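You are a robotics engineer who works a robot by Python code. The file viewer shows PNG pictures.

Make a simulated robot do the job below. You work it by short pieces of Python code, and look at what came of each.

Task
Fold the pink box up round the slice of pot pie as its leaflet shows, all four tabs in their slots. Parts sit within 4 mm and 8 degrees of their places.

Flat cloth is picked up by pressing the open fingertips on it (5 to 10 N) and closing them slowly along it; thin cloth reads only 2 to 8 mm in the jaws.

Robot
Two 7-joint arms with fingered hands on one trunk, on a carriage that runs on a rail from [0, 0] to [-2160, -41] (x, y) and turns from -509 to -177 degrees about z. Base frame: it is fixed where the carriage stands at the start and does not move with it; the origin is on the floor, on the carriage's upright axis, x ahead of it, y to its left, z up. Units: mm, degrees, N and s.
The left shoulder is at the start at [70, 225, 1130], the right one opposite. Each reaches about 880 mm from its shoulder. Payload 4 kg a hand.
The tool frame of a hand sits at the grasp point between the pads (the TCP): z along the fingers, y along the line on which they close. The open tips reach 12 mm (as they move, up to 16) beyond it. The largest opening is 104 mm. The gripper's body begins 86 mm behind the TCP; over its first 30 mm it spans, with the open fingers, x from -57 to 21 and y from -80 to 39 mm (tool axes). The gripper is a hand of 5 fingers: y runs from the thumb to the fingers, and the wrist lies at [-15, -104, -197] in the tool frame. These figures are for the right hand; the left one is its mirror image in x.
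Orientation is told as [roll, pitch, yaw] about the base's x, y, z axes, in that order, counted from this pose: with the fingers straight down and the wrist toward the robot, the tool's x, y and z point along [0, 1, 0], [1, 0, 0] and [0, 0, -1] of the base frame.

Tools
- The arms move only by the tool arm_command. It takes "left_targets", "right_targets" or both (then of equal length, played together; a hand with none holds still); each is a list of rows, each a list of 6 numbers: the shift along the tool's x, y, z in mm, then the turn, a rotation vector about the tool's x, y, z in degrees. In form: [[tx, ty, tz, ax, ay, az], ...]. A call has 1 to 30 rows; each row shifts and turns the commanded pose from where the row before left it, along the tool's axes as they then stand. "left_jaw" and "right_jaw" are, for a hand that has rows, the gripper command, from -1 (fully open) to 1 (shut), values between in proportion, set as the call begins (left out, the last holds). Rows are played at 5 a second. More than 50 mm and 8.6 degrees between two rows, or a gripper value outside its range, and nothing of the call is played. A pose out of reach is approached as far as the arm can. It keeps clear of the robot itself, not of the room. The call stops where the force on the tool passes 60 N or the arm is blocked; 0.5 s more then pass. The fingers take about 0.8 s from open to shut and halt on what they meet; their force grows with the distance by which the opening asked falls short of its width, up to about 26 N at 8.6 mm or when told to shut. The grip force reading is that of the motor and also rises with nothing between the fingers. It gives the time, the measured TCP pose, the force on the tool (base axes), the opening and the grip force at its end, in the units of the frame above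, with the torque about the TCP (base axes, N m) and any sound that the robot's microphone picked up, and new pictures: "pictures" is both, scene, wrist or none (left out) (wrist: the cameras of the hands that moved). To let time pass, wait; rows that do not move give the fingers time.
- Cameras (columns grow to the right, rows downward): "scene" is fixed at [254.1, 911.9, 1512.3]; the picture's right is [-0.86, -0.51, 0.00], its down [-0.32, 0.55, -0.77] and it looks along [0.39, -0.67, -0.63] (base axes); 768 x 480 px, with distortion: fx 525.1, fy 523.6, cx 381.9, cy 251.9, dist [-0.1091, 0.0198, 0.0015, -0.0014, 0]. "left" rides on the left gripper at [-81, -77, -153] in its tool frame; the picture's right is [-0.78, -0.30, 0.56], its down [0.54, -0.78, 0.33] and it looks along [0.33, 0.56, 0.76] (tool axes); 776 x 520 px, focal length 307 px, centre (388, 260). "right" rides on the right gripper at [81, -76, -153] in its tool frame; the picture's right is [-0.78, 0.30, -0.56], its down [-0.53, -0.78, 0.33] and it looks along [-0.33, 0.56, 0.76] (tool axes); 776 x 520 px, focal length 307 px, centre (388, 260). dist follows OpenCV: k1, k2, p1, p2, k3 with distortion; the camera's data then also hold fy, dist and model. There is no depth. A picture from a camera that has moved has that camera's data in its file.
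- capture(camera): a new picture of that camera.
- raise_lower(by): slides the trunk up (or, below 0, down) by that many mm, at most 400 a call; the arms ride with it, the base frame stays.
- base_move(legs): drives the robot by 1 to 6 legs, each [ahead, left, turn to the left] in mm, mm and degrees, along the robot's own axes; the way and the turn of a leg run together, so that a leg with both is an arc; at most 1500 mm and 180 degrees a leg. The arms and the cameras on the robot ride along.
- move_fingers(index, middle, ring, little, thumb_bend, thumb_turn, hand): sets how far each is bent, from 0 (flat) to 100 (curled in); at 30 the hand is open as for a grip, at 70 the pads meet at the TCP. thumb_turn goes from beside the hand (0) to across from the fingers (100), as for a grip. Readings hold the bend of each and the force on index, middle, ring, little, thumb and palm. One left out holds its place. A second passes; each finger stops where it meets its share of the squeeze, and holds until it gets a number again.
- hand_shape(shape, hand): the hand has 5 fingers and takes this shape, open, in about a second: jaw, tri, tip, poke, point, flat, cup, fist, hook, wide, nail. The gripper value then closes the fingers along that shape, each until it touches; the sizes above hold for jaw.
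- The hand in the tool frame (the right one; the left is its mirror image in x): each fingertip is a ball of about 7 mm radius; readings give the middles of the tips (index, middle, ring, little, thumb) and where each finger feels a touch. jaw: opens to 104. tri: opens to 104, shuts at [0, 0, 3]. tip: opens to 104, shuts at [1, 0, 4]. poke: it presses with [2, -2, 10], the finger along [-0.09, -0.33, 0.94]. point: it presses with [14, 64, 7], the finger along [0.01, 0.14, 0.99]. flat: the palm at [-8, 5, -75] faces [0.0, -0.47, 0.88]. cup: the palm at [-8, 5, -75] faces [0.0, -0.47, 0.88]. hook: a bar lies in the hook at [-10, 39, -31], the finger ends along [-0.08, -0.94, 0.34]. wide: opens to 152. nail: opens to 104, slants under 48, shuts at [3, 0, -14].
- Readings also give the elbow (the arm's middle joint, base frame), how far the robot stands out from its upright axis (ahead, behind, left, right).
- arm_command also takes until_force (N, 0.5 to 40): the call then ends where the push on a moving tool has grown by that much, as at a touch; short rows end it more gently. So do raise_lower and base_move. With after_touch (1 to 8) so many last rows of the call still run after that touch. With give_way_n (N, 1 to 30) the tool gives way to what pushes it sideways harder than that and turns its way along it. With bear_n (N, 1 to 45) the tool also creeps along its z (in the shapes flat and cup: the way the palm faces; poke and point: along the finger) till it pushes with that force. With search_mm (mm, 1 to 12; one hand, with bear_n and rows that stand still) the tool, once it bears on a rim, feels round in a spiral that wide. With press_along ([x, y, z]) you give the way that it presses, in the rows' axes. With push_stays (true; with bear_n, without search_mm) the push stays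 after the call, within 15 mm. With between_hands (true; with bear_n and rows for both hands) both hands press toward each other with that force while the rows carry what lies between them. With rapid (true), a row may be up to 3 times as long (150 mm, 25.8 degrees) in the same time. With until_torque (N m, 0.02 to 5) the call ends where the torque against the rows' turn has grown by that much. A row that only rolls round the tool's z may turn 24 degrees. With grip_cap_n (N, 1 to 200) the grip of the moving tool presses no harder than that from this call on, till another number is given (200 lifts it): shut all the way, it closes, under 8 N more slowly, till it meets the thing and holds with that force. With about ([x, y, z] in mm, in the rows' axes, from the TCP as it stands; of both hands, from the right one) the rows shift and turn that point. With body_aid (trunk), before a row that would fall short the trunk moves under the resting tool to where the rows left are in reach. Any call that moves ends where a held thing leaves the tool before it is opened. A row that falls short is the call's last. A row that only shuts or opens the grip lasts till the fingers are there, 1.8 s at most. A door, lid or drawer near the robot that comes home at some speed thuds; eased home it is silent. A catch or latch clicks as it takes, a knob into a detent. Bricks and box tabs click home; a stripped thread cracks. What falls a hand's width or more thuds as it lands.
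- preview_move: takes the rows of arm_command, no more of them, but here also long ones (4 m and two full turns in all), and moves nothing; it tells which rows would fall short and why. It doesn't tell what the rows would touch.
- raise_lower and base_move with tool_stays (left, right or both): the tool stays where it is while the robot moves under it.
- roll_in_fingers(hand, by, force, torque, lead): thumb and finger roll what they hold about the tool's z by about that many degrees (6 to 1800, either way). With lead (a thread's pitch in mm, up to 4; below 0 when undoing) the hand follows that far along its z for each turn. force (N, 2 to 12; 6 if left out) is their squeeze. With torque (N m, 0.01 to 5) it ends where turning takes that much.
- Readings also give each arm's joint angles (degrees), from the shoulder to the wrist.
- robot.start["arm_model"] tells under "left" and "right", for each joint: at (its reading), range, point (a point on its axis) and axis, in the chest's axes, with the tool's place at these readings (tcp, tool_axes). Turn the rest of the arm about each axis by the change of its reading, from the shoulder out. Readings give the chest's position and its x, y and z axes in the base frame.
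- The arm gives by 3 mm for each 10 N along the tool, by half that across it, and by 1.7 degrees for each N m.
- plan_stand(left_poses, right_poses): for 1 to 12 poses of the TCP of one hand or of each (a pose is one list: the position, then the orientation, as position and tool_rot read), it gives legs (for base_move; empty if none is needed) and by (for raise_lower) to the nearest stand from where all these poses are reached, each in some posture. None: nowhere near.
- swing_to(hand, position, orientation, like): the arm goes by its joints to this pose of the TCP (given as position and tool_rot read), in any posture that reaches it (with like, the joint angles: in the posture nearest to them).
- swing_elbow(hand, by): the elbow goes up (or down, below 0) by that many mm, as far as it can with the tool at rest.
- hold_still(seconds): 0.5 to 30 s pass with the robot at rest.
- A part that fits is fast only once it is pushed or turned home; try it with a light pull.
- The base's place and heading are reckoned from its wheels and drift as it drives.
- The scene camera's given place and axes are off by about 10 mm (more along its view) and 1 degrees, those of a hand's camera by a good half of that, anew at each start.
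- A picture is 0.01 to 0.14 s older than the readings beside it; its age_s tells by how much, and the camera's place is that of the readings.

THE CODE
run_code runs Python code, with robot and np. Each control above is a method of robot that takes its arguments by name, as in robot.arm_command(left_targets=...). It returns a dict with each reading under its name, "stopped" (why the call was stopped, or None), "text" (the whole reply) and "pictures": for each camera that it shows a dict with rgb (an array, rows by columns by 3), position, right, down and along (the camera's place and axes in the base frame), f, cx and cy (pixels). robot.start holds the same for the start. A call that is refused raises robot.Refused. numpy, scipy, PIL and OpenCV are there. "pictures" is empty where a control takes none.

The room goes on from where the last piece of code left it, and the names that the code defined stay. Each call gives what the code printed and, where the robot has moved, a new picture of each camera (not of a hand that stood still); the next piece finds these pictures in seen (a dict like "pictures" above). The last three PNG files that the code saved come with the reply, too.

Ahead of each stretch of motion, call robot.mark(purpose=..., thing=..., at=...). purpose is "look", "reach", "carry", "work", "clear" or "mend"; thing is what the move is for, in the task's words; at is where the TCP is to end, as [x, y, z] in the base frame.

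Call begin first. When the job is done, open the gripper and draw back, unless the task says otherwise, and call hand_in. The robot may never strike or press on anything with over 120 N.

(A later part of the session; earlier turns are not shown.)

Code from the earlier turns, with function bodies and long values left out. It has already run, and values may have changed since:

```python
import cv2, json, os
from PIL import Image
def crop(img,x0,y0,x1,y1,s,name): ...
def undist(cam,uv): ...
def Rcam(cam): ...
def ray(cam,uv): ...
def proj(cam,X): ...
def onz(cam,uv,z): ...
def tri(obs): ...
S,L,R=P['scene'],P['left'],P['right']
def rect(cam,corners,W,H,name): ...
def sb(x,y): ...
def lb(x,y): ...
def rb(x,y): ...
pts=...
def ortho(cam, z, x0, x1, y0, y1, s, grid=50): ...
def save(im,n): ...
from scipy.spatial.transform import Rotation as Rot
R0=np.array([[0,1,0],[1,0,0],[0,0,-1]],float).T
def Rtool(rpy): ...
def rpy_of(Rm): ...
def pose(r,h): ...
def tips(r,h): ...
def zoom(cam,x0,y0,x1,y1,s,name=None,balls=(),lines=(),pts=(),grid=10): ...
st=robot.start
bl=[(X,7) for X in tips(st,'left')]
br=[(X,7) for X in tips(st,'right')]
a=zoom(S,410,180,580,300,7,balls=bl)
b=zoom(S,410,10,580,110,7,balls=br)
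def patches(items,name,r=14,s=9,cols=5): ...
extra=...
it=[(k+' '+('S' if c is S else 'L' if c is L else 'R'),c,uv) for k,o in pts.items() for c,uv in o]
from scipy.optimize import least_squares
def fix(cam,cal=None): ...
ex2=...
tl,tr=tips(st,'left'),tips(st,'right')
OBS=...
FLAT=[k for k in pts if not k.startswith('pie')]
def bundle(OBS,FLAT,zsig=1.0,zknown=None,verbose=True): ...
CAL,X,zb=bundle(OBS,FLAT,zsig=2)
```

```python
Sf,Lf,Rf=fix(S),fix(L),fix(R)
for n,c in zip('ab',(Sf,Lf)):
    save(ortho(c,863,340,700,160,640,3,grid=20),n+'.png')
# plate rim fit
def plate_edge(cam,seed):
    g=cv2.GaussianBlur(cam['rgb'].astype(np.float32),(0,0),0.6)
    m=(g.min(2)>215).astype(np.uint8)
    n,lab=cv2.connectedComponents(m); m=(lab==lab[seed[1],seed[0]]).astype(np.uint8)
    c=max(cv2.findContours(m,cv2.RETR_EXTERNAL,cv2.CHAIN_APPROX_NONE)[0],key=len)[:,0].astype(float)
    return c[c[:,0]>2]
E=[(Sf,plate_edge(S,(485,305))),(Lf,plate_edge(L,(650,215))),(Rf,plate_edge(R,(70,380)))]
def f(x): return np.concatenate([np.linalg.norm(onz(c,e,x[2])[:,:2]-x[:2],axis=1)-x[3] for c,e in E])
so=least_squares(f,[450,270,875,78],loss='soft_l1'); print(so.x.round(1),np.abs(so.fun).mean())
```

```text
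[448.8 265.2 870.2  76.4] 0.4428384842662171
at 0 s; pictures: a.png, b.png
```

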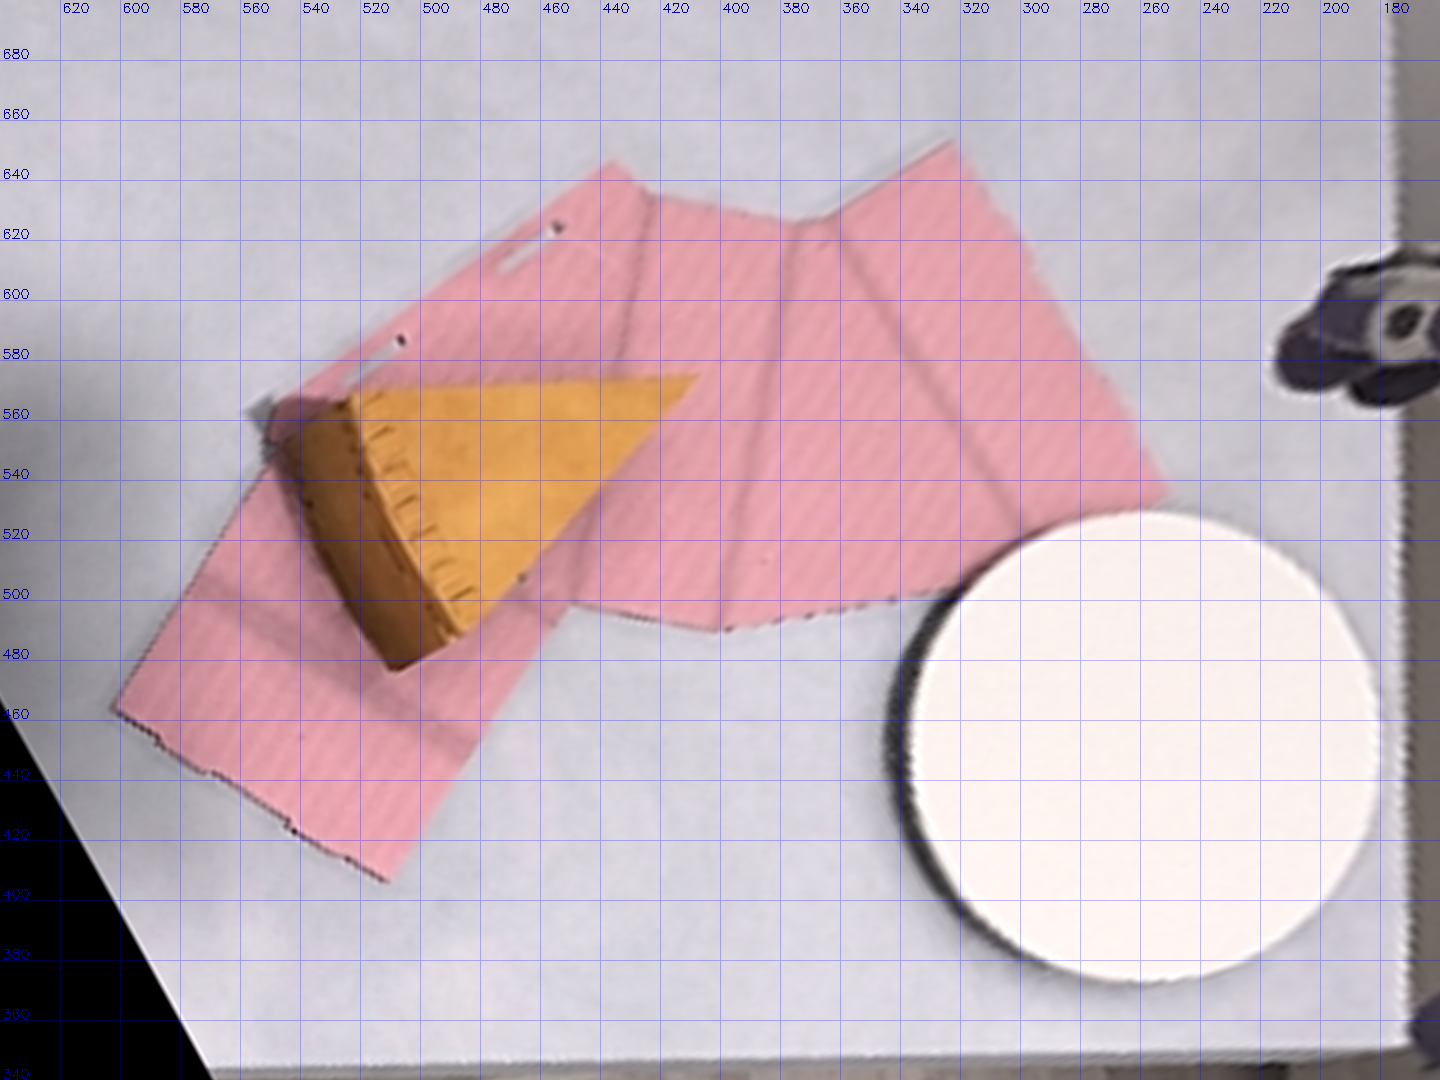

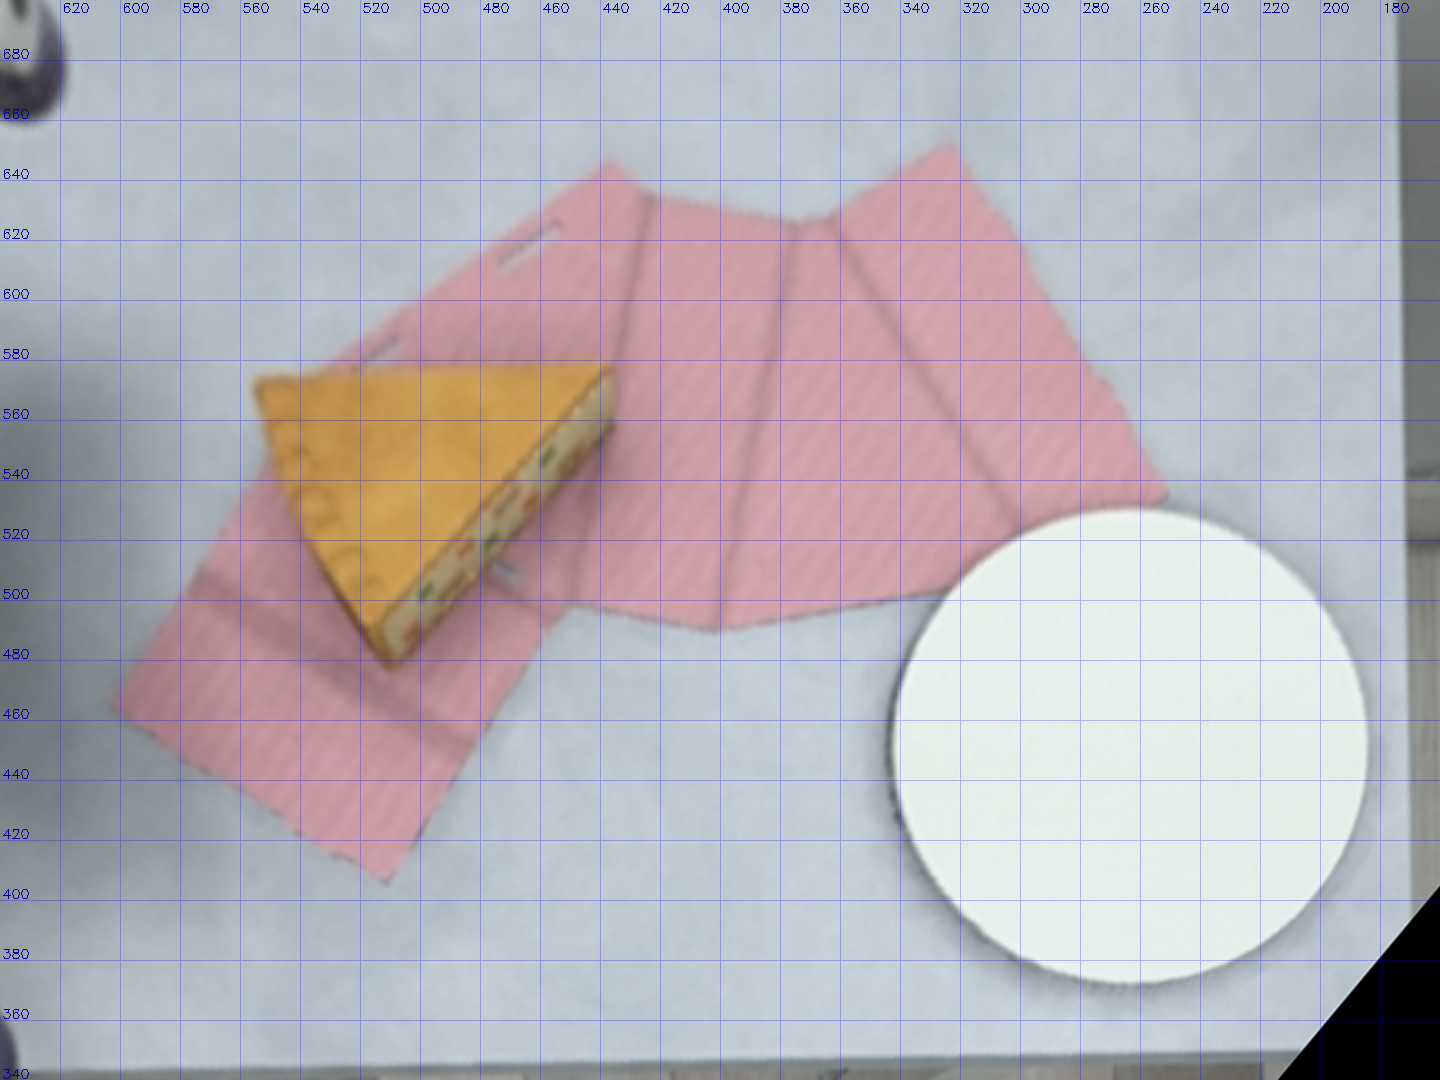

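```python
AM=robot.start['arm_model']
def fk(h,q):
    m=AM[h]; Rr=np.eye(3); t=np.zeros(3); P_=[]; A_=[]
    for i in range(7):
        a=np.array(m['axis'][i]); a=a/np.linalg.norm(a); p=np.array(m['point'][i])
        P_.append(Rr@p+t); A_.append(Rr@a)
        Ri=Rot.from_rotvec(a*np.radians(q[i]-m['at'][i])).as_matrix()
        t=Rr@(p-Ri@p)+t; Rr=Rr@Ri
    return Rr@np.array(m['tcp'])+t, Rr@np.array(m['tool_axes']).T, np.array(P_), np.array(A_)
def Rz(a): return Rot.from_euler('z',a,degrees=True).as_matrix()
def ik(h,p,Rm,head,q0,chest=(0,0,1130),w=0.02):
    pc=Rz(-head)@(np.array(p)-chest); Rc=Rz(-head)@Rm
    lo,hi=np.array(AM[h]['range']).T
    def f(q):
        a,b,_,_=fk(h,q); return np.r_[a-pc,200*Rot.from_matrix(b@Rc.T).as_rotvec(),w*(q-q0)]
    so=least_squares(f,np.clip(q0,lo+3.1,hi-3.1),bounds=(lo+3,hi-3))
    el=Rz(head)@fk(h,so.x)[2][3]+chest
    return so.x,np.linalg.norm(so.fun[:6]),el
def ori(yaw,pitch=0,roll=0):
    # yaw about base z; pitch>0 leans the wrist back (tips forward); roll about the forward axis
    return Rz(yaw)@Rot.from_euler('y',-pitch,degrees=True).as_matrix()@Rot.from_euler('x',roll,degrees=True).as_matrix()@R0
qL=np.array(AM['left']['at']); qR=np.array(AM['right']['at'])
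TL={'nail':([425,575,872],ori(-33,25)),'wall top':([525,505,950],ori(-33,0)),'wall pinch':([525,505,885],ori(-33,0)),'wallR':([610,520,900],ori(-60,10))}
TR={'pie':([530,495,880],ori(24)),'plate':([449,265,885],ori(24)),'hold':(np.array([475,485,870])-ori(100)@[14,64,7],ori(100)),'place':([570,480,880],ori(57)),'lidlift':([545,270,872],ori(77,25)),'lid up':([560,440,1000],ori(77,0)),'lid down':([600,500,925],ori(77,0))}
for head in (25,35,45):
    print('head',head)
    for h,T,q0 in (('left',TL,qL),('right',TR,qR)):
        q=q0
        for k,(p,Rm) in T.items():
            q,e,el=ik(h,p,Rm,head,q); print('  ',h,k,q.round(0),round(e,1),el.round(0))
print(robot.plan_stand(left_poses=[list(map(float,p))+rpy_of(Rm).round(1).tolist() for p,Rm in TL.values()],right_poses=[list(map(float,p))+rpy_of(Rm).round(1).tolist() for p,Rm in TR.values()])['text'])
```

```text
head 25
   left nail [ 36.  31.   8.  70.  80. -88. -65.] 0.0 [ 64. 473. 907.]
   left wall top [ 62.  20. -15.  62.  56. -97. -45.] 0.0 [186. 460. 998.]
   left wall pinch [ 56.  20. -15.  61.  55. -91. -49.] 0.0 [172. 453. 967.]
   left wallR [ 82.  11. -14.   7.  62. -84. -95.] 38.4 [ 246.  429. 1104.]
   right pie [  83.  -20.  -90.   39. -130.   63. -111.] 30.8 [ 383.   79. 1093.]
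   right plate [  85.   13.  -93.  105. -133.   89.  -86.] 0.0 [ 486.  -85. 1101.]
   right hold [  98.   -1. -115.   70.  -90.   29. -169.] 55.2 [ 454.  -10. 1167.]
   right place [  84.  -20.  -90.   23. -103.   47. -164.] 12.0 [ 383.   80. 1099.]
   right lidlift [  67.   35.  -80.   97. -126.   28. -161.] 0.0 [ 477. -224. 1021.]
   right lid up [  98.   -4.  -94.   51.  -90.   52. -169.] 28.7 [ 442.    8. 1177.]
   right lid down [  92.  -14. -104.   35.  -90.   38. -169.] 60.3 [ 410.   55. 1136.]
head 35
   left nail [ 48.  19.   0.  59.  73. -88. -69.] 0.0 [ 69. 460. 928.]
   left wall top [ 71.   6. -19.  45.  53. -92. -52.] 0.0 [ 178.  437. 1037.]
   left wall pinch [ 65.   6. -19.  44.  52. -86. -55.] 0.0 [ 169.  431. 1006.]
   left wallR [ 82.  -0. -18.   7.  65. -78. -95.] 63.9 [ 211.  413. 1104.]
   right pie [  89.  -14. -104.   37. -115.   66. -108.] 0.0 [ 395.  125. 1122.]
   right plate [  97.   24. -106.  113. -126.   84.  -74.] 0.0 [ 515.  -60. 1163.]
   right hold [  99.   13. -115.   77.  -90.   31. -169.] 40.6 [ 492.   -0. 1172.]
   right place [  94.   -4. -115.   42.  -86.   43. -150.] 0.0 [ 440.   83. 1145.]
   right lidlift [  72.   51.  -89.  106. -138.   24. -141.] 0.0 [ 510. -223. 1060.]
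   right lid up [  98.   10.  -93.   59.  -90.   55. -169.] 10.8 [ 484.   14. 1176.]
   right lid down [  93.    0. -102.   43.  -90.   42. -169.] 38.6 [ 454.   66. 1142.]
head 45
   left nail [ 58.   7.  -3.  43.  67. -87. -77.] 0.0 [ 73. 446. 968.]
   left wall top [ 88. -11. -18.   7.  51. -79. -67.] 2.6 [ 175.  396. 1138.]
   left wall pinch [ 82. -11. -18.   7.  51. -74. -70.] 3.6 [ 174.  395. 1105.]
   left wallR [ 82. -11. -12.   7.  57. -72. -95.] 91.2 [ 175.  393. 1104.]
   right pie [  92.    5. -105.   58. -118.   71.  -97.] 0.0 [ 456.  124. 1136.]
   right plate [  97.   37. -107.  122. -127.   88.  -69.] 0.0 [ 541.  -43. 1161.]
   right hold [ 100.   27. -117.   85.  -90.   31. -169.] 28.2 [ 524.    9. 1178.]
   right place [  99.   13. -120.   61.  -94.   41. -135.] 0.0 [ 487.   81. 1174.]
   right lidlift [  76.   66.  -96.  114. -152.   22. -125.] 0.0 [ 530. -216. 1090.]
   right lid up [  92.   26.  -81.   70. -100.   64. -167.] 0.0 [ 523.   20. 1143.]
   right lid down [  94.   16. -101.   52.  -90.   45. -169.] 20.3 [ 495.   74. 1147.]
legs: None
by: None
at 0 s; pictures: scene
```

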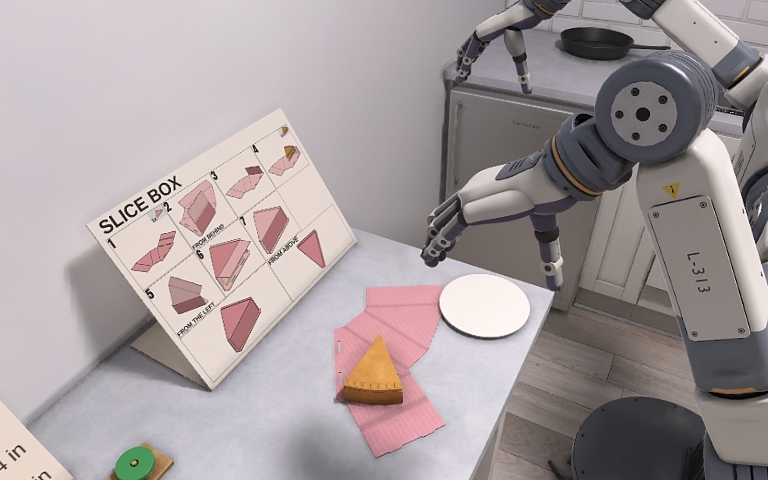

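```python
from scipy.interpolate import PchipInterpolator
from scipy.spatial.transform import Slerp
last=robot.start
CMD={h:pose(last,h) for h in ('left','right')}
def upd(r,sync=()):
    global last
    last=r
    for h in sync: CMD[h]=pose(r,h)
    for k,c in r.get('pictures',{}).items(): c['name']=k
    return r
def brief(r,hs=('left','right')):
    print('t',r['time_s'],'stopped:',r['stopped'])
    for h in hs:
        print(h,r[h+'_position'],r[h+'_tool_rot'],'F',r[h+'_contact_force'],'w',r[h+'_grip_width'],'ff',r[h+'_finger forces'],'q',r[h+'_joint angles'])
    known=('time_s','left_','right_','trunk travel','robot x','stands out','chest ')
    for l in r['text'].split('\n'):
        if not l.startswith(known) or 'touch' in l or 'mean' in l: print('  |',l)
def rows_of(start,poses):
    p,Rm=start; out=[]
    for q,Rn in poses:
        out.append(np.r_[Rm.T@(np.array(q)-p),np.degrees(Rot.from_matrix(Rm.T@Rn).as_rotvec())].round(3).tolist()); p,Rm=np.array(q,float),Rn
    return out
def path(start,wps,step=35,astep=6.5,n=None,ease=True):
    W=[start]+[(np.array(p,float),Rm) for p,Rm in wps]
    seg=[max(np.linalg.norm(b[0]-a[0])/step,np.degrees(Rot.from_matrix(a[1].T@b[1]).magnitude())/astep,1e-3) for a,b in zip(W,W[1:])]
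    s=np.r_[0,np.cumsum(seg)]
    Pp=PchipInterpolator(s,np.array([w[0] for w in W])); Sl=Slerp(s,Rot.from_matrix([w[1] for w in W]))
    if n is None: n=int(np.ceil(s[-1]*(1.15 if ease else 1)-1e-6))
    n=max(n,1); t=np.arange(1,n+1)/n
    if ease and n>3: t=0.6*t+0.4*(3*t*t-2*t**3)
    t=np.clip(t*s[-1],0,s[-1])
    return [(Pp(a),Sl(a).as_matrix()) for a in t]
def play(left=None,right=None,preview=False,**kw):
    a={}; n=max(len(left or []),len(right or []))
    tg={}
    for h,ps in (('left',left),('right',right)):
        if ps:
            ps=list(ps)+[ps[-1]]*(n-len(ps)); tg[h]=ps[-1]; a[h+'_targets']=rows_of(CMD[h],ps)
    if preview:
        r=robot.preview_move(**a); print(r['text']); return r
    r=upd(robot.arm_command(**a,**kw))
    for h in tg:
        if r['stopped'] or any(k in kw for k in ('until_force','bear_n','give_way_n')): CMD[h]=pose(r,h)
        else: CMD[h]=(np.array(tg[h][0],float),tg[h][1])
    return r
def cap(k):
    r=robot.capture(camera=k); c=r['pictures'][k]; c['name']=k; return c
robot.mark(purpose='reach',thing='slice of pot pie',at=[390,378,1184])
r=upd(robot.base_move(legs=[[0,0,36]]),sync=('left','right'))
print(r['text'])
```

```text
time_s: 2.2
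left_position: [5.1, 624.4, 1165.8]
left_tool_rot: [0.0, 0.1, 35.5]
left_contact_force: [-0.2, -0.3, 0.5]
left_ft_torque: [-0.01, 0.01, -0.02]
left_grip_width: 103.4
left_grip_force: 0.0
left_shape: jaw
left_bend: [30.0, 30.0, 30.0, 30.0, 30.0, 97.0]
left_finger forces: [0.0, 0.1, 0.0, 0.0, 0.0, 0.1]
left_fingertips: [[-6.6, 58.3, 2.7], [11.5, 58.9, 3.3], [27.8, 59.3, -0.6], [43.6, 57.2, -19.6], [0.1, -58.5, 1.8]]
left_joint angles: [2.0, 82.5, 52.6, 107.5, 89.2, -108.3, 12.1]
left_elbow: [-260.1, 506.1, 1104.8]
right_position: [395.7, 374.4, 1183.1]
right_tool_rot: [0.0, 0.0, 35.5]
right_contact_force: [0.5, 0.2, 0.4]
right_ft_torque: [-0.06, -0.01, 0.01]
right_grip_width: 103.7
right_grip_force: 0.1
right_shape: jaw
right_bend: [30.0, 30.0, 30.0, 30.0, 30.0, 97.0]
right_finger forces: [0.0, 0.0, 0.1, 0.1, 0.1, 0.1]
right_fingertips: [[6.4, 57.8, 2.7], [-10.9, 58.6, 4.3], [-27.1, 59.0, 0.1], [-43.0, 57.5, -18.8], [0.5, -59.2, 1.7]]
right_joint angles: [120.8, 6.3, -85.1, 81.5, -96.7, 93.3, -105.2]
right_elbow: [436.8, 12.7, 1308.0]
trunk travel left (down, up): [-625.0, 315.0]
robot x, y, heading: [0.9, -0.2, 35.6]
stands out: [615.0, 2033.0, 1453.0, 305.0]
chest position: [-0.6, 0.1, 1130.1]
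chest axes: [[0.813, 0.5823, -0.0002], [-0.5823, 0.813, 0.0004], [0.0004, -0.0002, 1.0]]
at 2 s; pictures: scene, right, left
```

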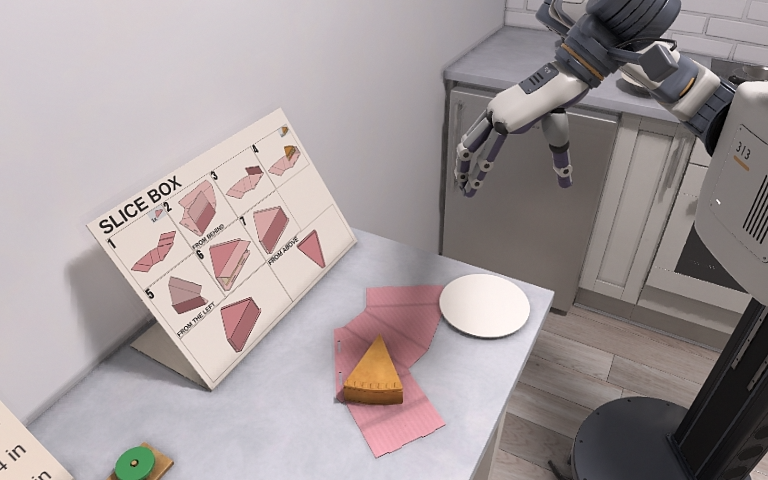

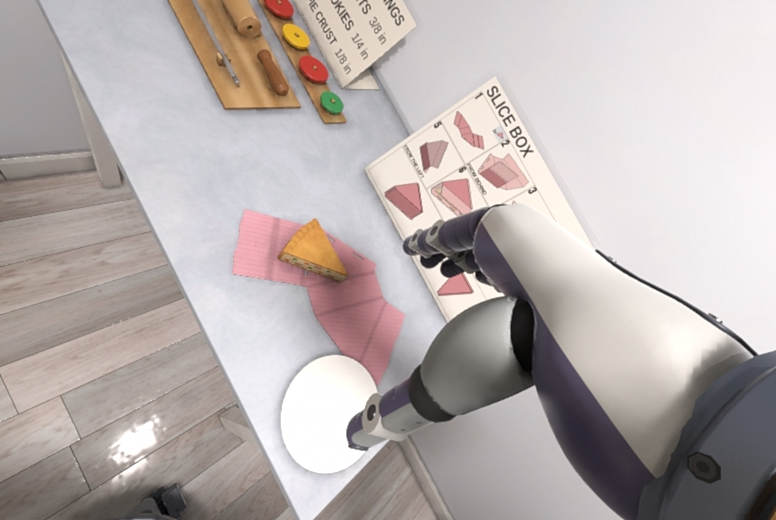

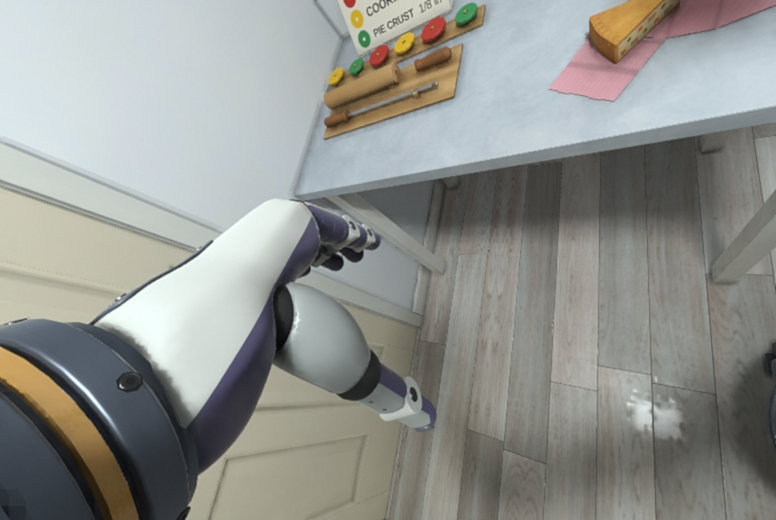

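```python
def grab():
    out={}
    for k,c in seen.items():
        c=dict(c); c['name']=k; out[k]=c
    return out
g=grab(); S1,L1,R1=g['scene'],g['left'],g['right']; st1=last
def predpatch(cam,names,name,X_=None,**kw):
    X_=X_ or X
    it=[]
    for n in names:
        uv=proj(fix(cam),X_[n])[0]
        if 2<uv[0]<cam['rgb'].shape[1]-2 and 2<uv[1]<cam['rgb'].shape[0]-2: it.append((n,cam,uv))
    if name: patches(it,name,**kw)
    return it
it=predpatch(R1,sorted(X),None)+predpatch(L1,sorted(X),None)
patches(it,'a.png',cols=6)
zoom(fix(S1),440,120,590,210,7,'b.png',balls=[(x,7) for x in tips(st1,'right')])
```

```text
at 2 s; pictures: a.png, b.png
```

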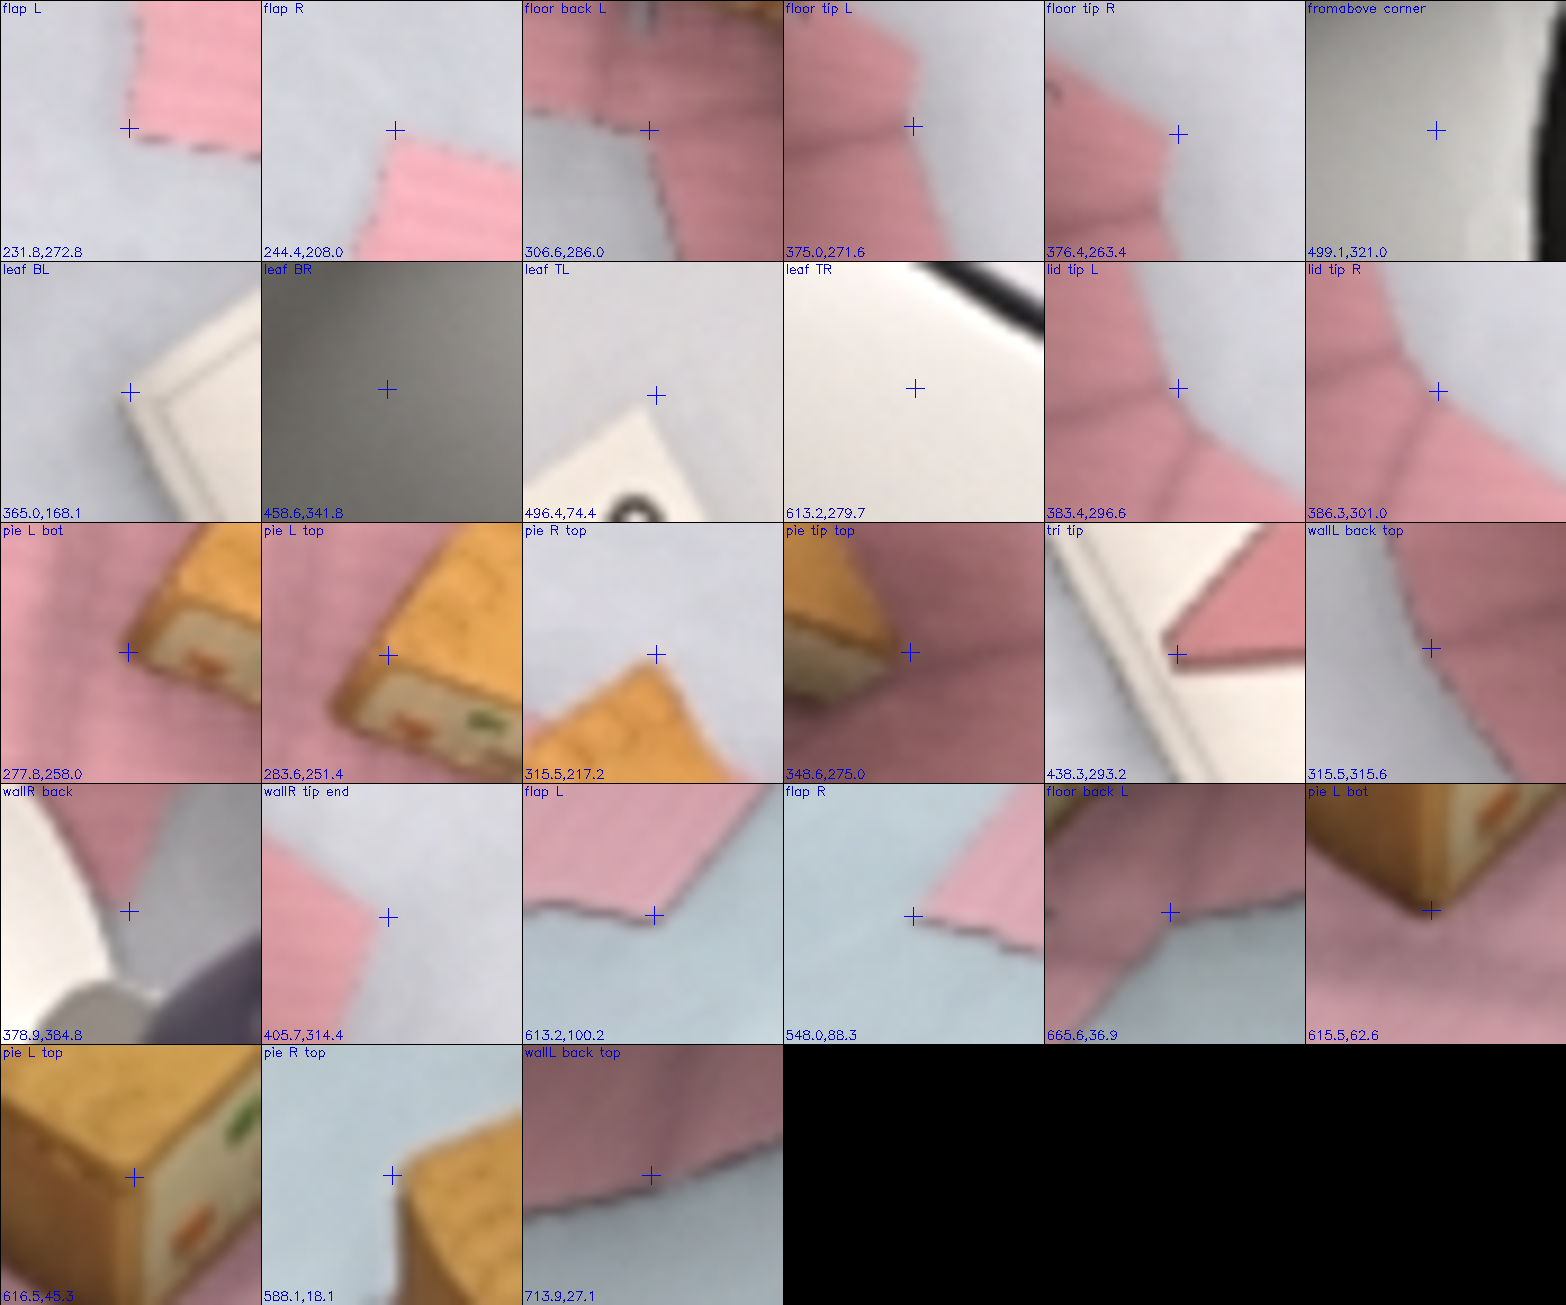

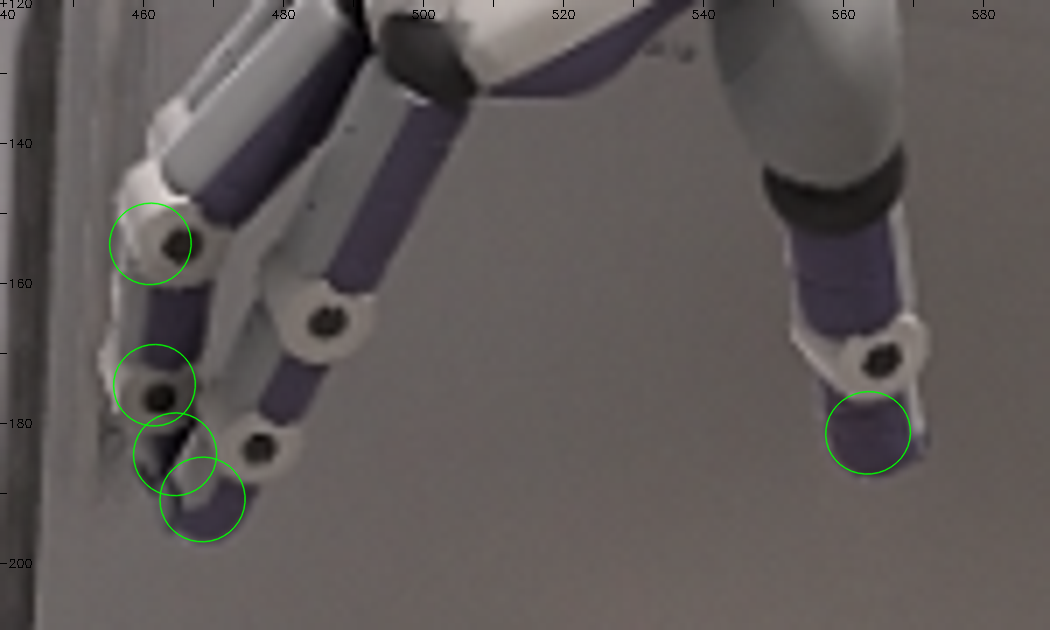

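```python
OBS+=[(R1,[231.8,273.7],'flap L',.6),(R1,[243.9,208.3],'flap R',.6),(R1,[306.2,286.3],'floor back L',.6),(R1,[374.2,272.5],'floor tip L',.6),(R1,[375.8,263.9],'floor tip R',.6),
(R1,[364.2,168.4],'leaf BL',.7),(R1,[495.2,75.0],'leaf TL',.6),(R1,[382.6,297.4],'lid tip L',.6),(R1,[385.6,301.6],'lid tip R',.6),(R1,[315.2,217.6],'pie R top',.7),(R1,[347.2,275.5],'pie tip top',.7),
(R1,[315.0,316.2],'wallL back top',.6),(R1,[377.8,385.3],'wallR back',.7),(R1,[404.8,314.3],'wallR tip end',.6),(R1,[277.5,258.2],'pie L bot',.7),(R1,[437.7,293.2],'tri tip',.6),
(L1,[613.6,100.6],'flap L',.6),(L1,[548.2,88.4],'flap R',.6),(L1,[665.8,37.9],'floor back L',.6),(L1,[615.2,63.5],'pie L bot',.7),(L1,[588.6,17.4],'pie R top',.7),(L1,[714.2,28.3],'wallL back top',.7),(L1,[615.7,45.5],'pie L top',.7),
(S,[468.5,191.2],tips(st1,'right')[0],1.2),(S,[563.8,181.3],tips(st1,'right')[4],1.2)]
CAL,X,zb=bundle(OBS,FLAT,zsig=1)
tipP=X['pie tip top'][:2]; mid=(X['pie L top'][:2]+X['pie R top'][:2])/2
ax=(tipP-mid)/np.linalg.norm(tipP-mid); print('axis',np.degrees(np.arctan2(ax[1],ax[0])),np.linalg.norm(tipP-mid))
G=tipP-ax*70; yaw=np.degrees(np.arctan2(ax[1],ax[0]))+90; print(G,yaw)
pp=path(CMD['right'],[([*G,955],ori(yaw))])
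play(right=pp+[(np.r_[G,886],ori(yaw))],preview=True)
robot.mark(purpose='reach',thing='slice of pot pie',at=[float(G[0]),float(G[1]),886])
r=upd(robot.hand_shape(shape='tri',hand='right'))
r=play(right=pp,right_jaw=-0.75); brief(r,['right']); print(r['right_fingertips'])
```

```text
scene [ 3.88  2.68  9.83 -0.9   1.22 -1.16] [1.76 1.55 2.2  0.13 0.17 0.2 ]
left [-2.02  0.63 -7.59  0.24 -0.91  0.15] [0.93 1.   1.23 0.2  0.2  0.07]
right [-3.16 -2.19  4.24  0.06  0.37  0.04] [0.8  0.78 0.91 0.16 0.17 0.12]
zb 862.1 1.2
flap L [405.9 509.6 861.8] [1.3 1.  1.3]
flap R [463.8 602.  862. ] [1.6 1.2 1.3]
floor back L [498.5 449.2 862.4] [1.5 1.  1.4]
floor tip L [634.2 422.6 862.4] [1.8 1.1 1.3]
floor tip R [647.  435.7 861.6] [1.9 1.1 1.3]
fromabove corner [785.7 226.1 948.2] [2.1 1.1 1.6]
leaf BL [735.3 632.5 863.6] [2.6 1.6 2.1]
leaf BR [741.4 216.3 866. ] [2.2 1.1 1.9]
leaf TL [ 882.5  636.8 1124. ] [2.7 1.3 1.9]
leaf TR [ 889.6  219.6 1125.2] [2.2 1.1 1.5]
lid tip L [625.4 373.5 862. ] [1.8 1.  1.3]
lid tip R [627.3 363.8 861.5] [1.8 1.  1.3]
pie L bot [475.5 508.3 864. ] [1.5 1.1 1.7]
pie L top [475.3 508.2 895.7] [1.5 1.  1.6]
pie R top [551.  545.2 897. ] [1.7 1.1 1.6]
pie tip top [556.2 434.9 898.1] [1.7 1.  1.9]
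table corner [351.8 165.8 859.9] [1.1 0.7 2.3]
tri tip [745.6 324.9 874.8] [2.1 1.1 1.6]
wallL back top [489.6 399.9 862.5] [1.4 0.9 1.4]
wallR back [535.3 249.7 861.7] [1.4 0.8 1.4]
wallR tip end [652.7 323.4 862.7] [1.8 1.  1.4]
  big left [ 309.10323069  504.4        1164.19790103] [-1.8 -4.3]
rms 0.42
axis -64.86934405746882 101.39196419916757
[526.5062166  498.23356771] 25.130655942531178
every row is in reach
right fingertips at the last pose, as now bent (base frame): [[574.0, 529.0, 883.0], [582.0, 514.0, 882.0], [590.0, 499.0, 886.0], [594.0, 485.0, 905.0], [471.0, 474.0, 884.0]]
t 5.8 stopped: None
right [523.0, 497.5, 952.5] [-0.1, 0.2, 25.2] F [-0.2, -0.4, -0.2] w 89.7 ff [0.0, 0.0, 0.0, 0.0, 0.0, 0.0] q [95.0, -12.0, -97.3, 40.5, -114.5, 72.6, -111.7]
  | right joints allow a turn about the tool's z of: [10.0, -50.0]
[[9.3, 52.3, 4.3], [-9.3, 53.2, 4.3], [-24.4, -8.6, -56.1], [-35.8, -7.9, -62.0], [0.0, -53.1, 3.2]]
at 6 s; pictures: scene, right
```

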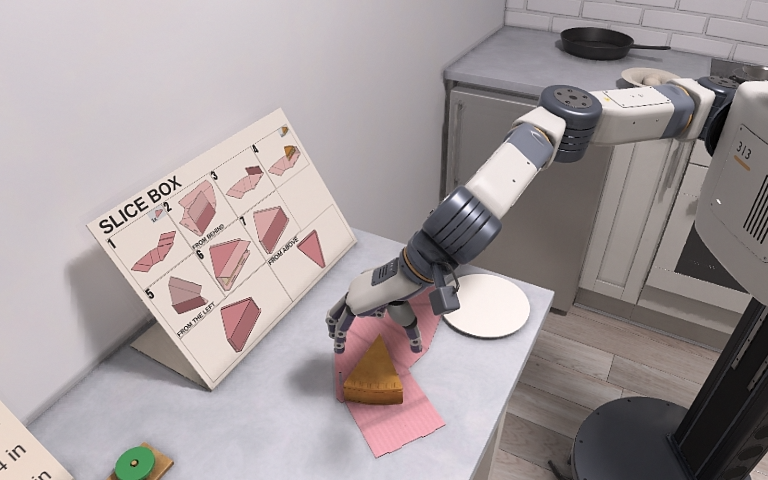

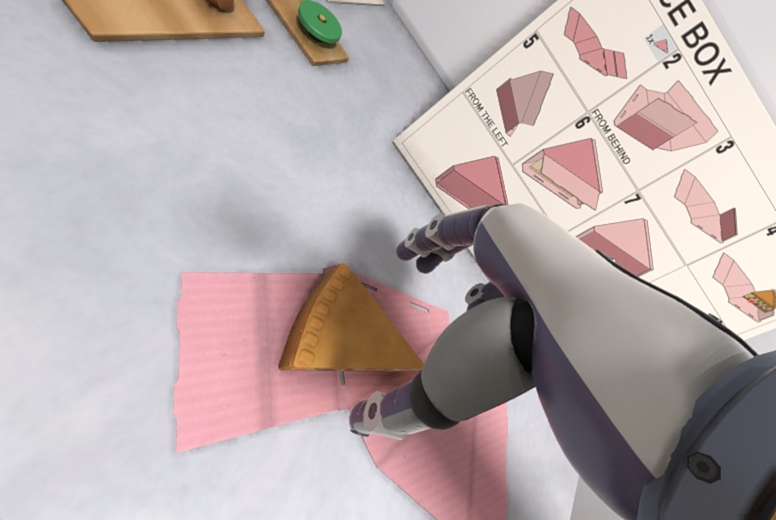

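```python
g=grab(); S2,R2=g['scene'],g['right']; st2=last
it=predpatch(R2,sorted(X),'a.png',cols=6)
zoom(fix(R2),160,240,520,470,4,'b.png',grid=20)
crop(R2['rgb'],420,0,776,340,4,'c.png')
r=robot.capture(camera='right'); print(r['text'][:600])
```

```text
taken
at 6 s; pictures: a.png, b.png, c.png
```

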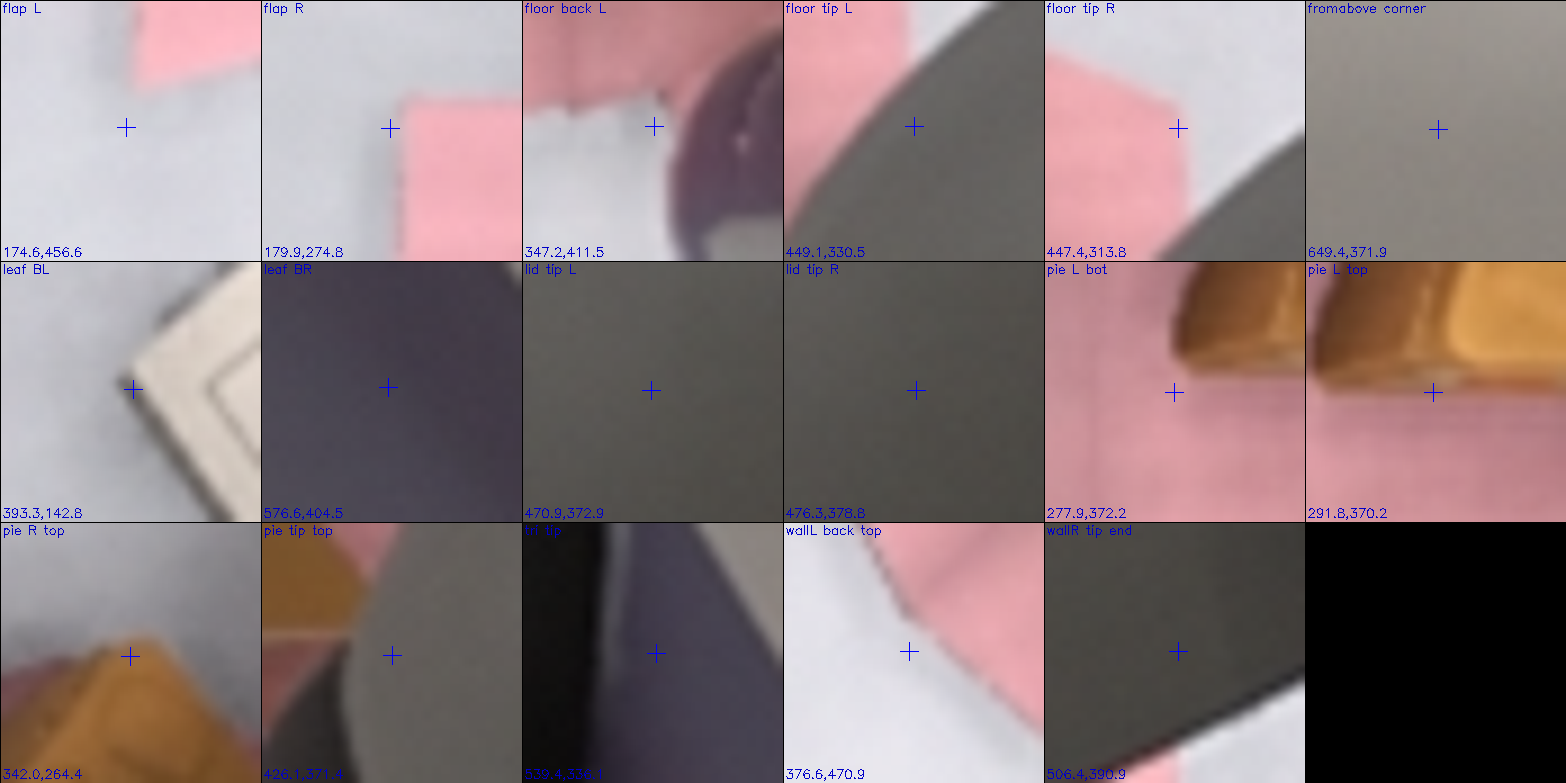

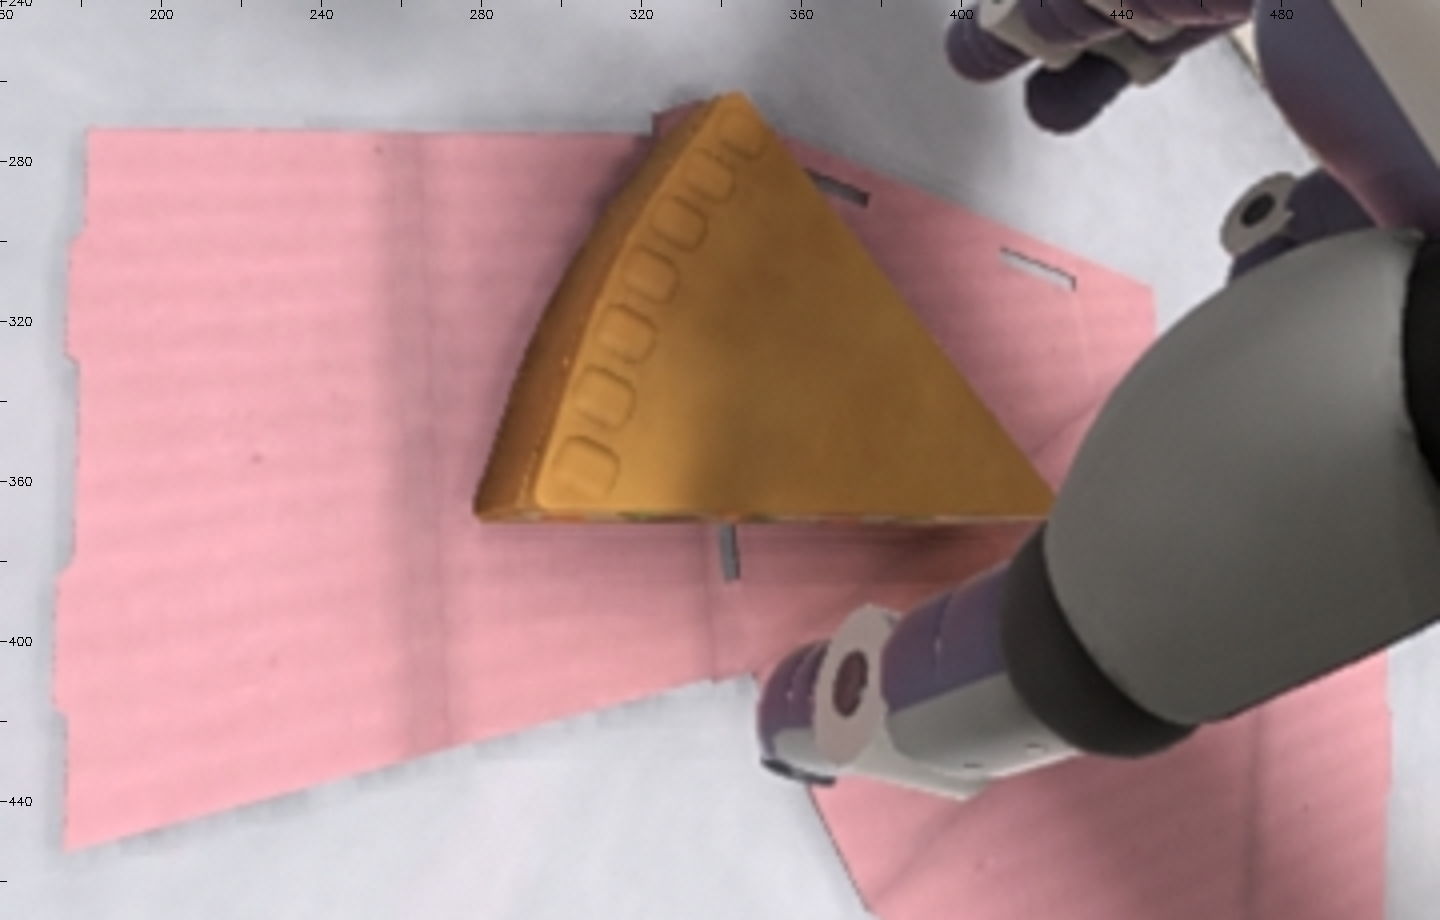

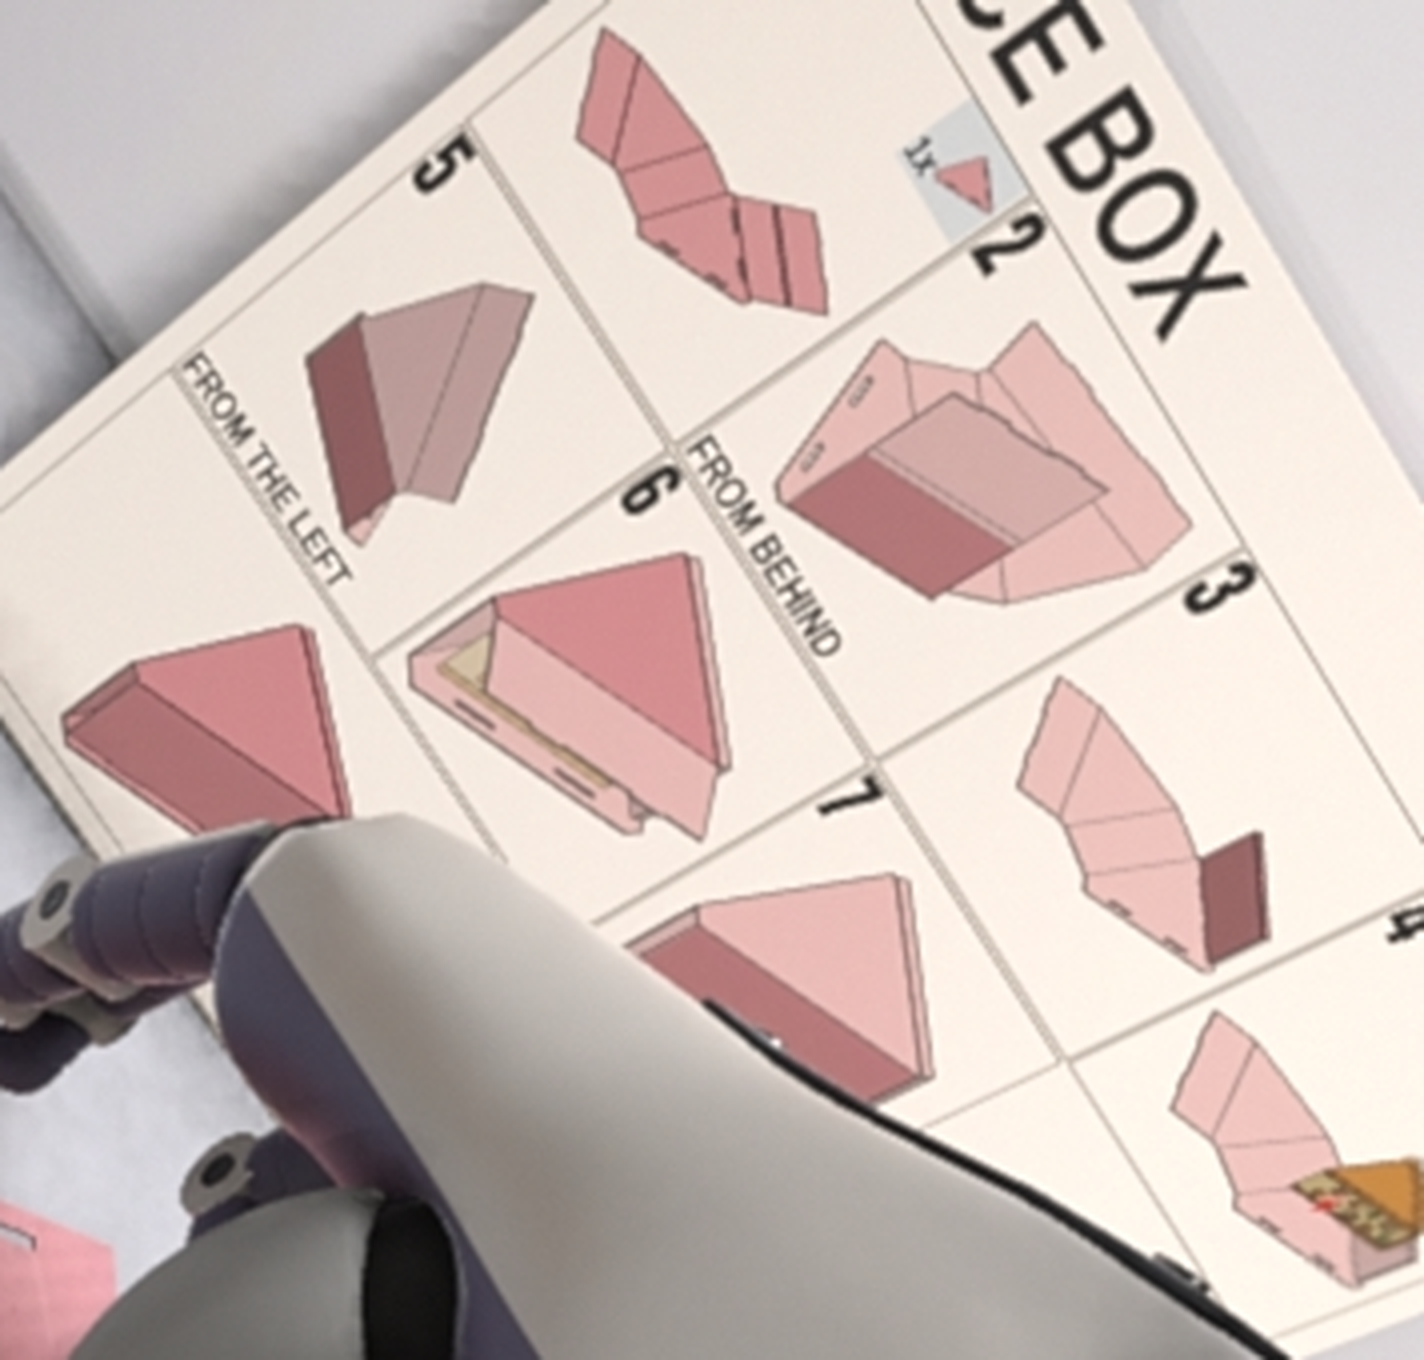

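```python
c=fix(R2); print(onz(c,[[292.5,367.8],[343.3,262.3],[427,368.5]],897).round(1))
print(onz(c,[[175.6,452.6],[181.3,271.5],[348,408],[447.8,311.2],[376.5,467]],862).round(1))
pc=onz(c,[[292.5,367.8],[343.3,262.3],[427,368.5]],897)[:,:2]
mid=(pc[0]+pc[1])/2; ax=(pc[2]-mid)/np.linalg.norm(pc[2]-mid)
G=pc[2]-ax*70; yaw=np.degrees(np.arctan2(ax[1],ax[0]))+90; print(G,yaw)
CMD['right']=pose(last,'right')
r=play(right=path(CMD['right'],[([*G,925],ori(yaw)),([*G,887],ori(yaw))],step=22),right_jaw=-0.6); brief(r,['right']); print(r['right_fingertips'])
```

```text
[[476.2 509.2 897. ]
 [553.1 545.9 897. ]
 [559.3 435.2 897. ]]
[[407.3 511.  862. ]
 [465.7 603.5 862. ]
 [500.7 450.4 862. ]
 [649.3 437.5 862. ]
 [491.4 401.5 862. ]]
[528.85293148 498.18318079] 25.796503751943376
t 7.2 stopped: None
right [528.5, 501.8, 888.9] [-0.1, 0.1, 25.7] F [-0.2, 0.1, -1.0] w 82.8 ff [0.1, 0.0, 0.0, 0.0, 0.0, 0.0] q [88.1, -13.2, -97.6, 36.9, -119.6, 67.7, -111.5]
  | right joints allow a turn about the tool's z of: [10.0, -40.0]
[[9.3, 48.7, 4.0], [-9.2, 49.0, 3.5], [-25.4, -6.4, -55.0], [-36.9, -7.9, -62.2], [-0.1, -49.8, 3.2]]
at 7 s; pictures: scene, right
```

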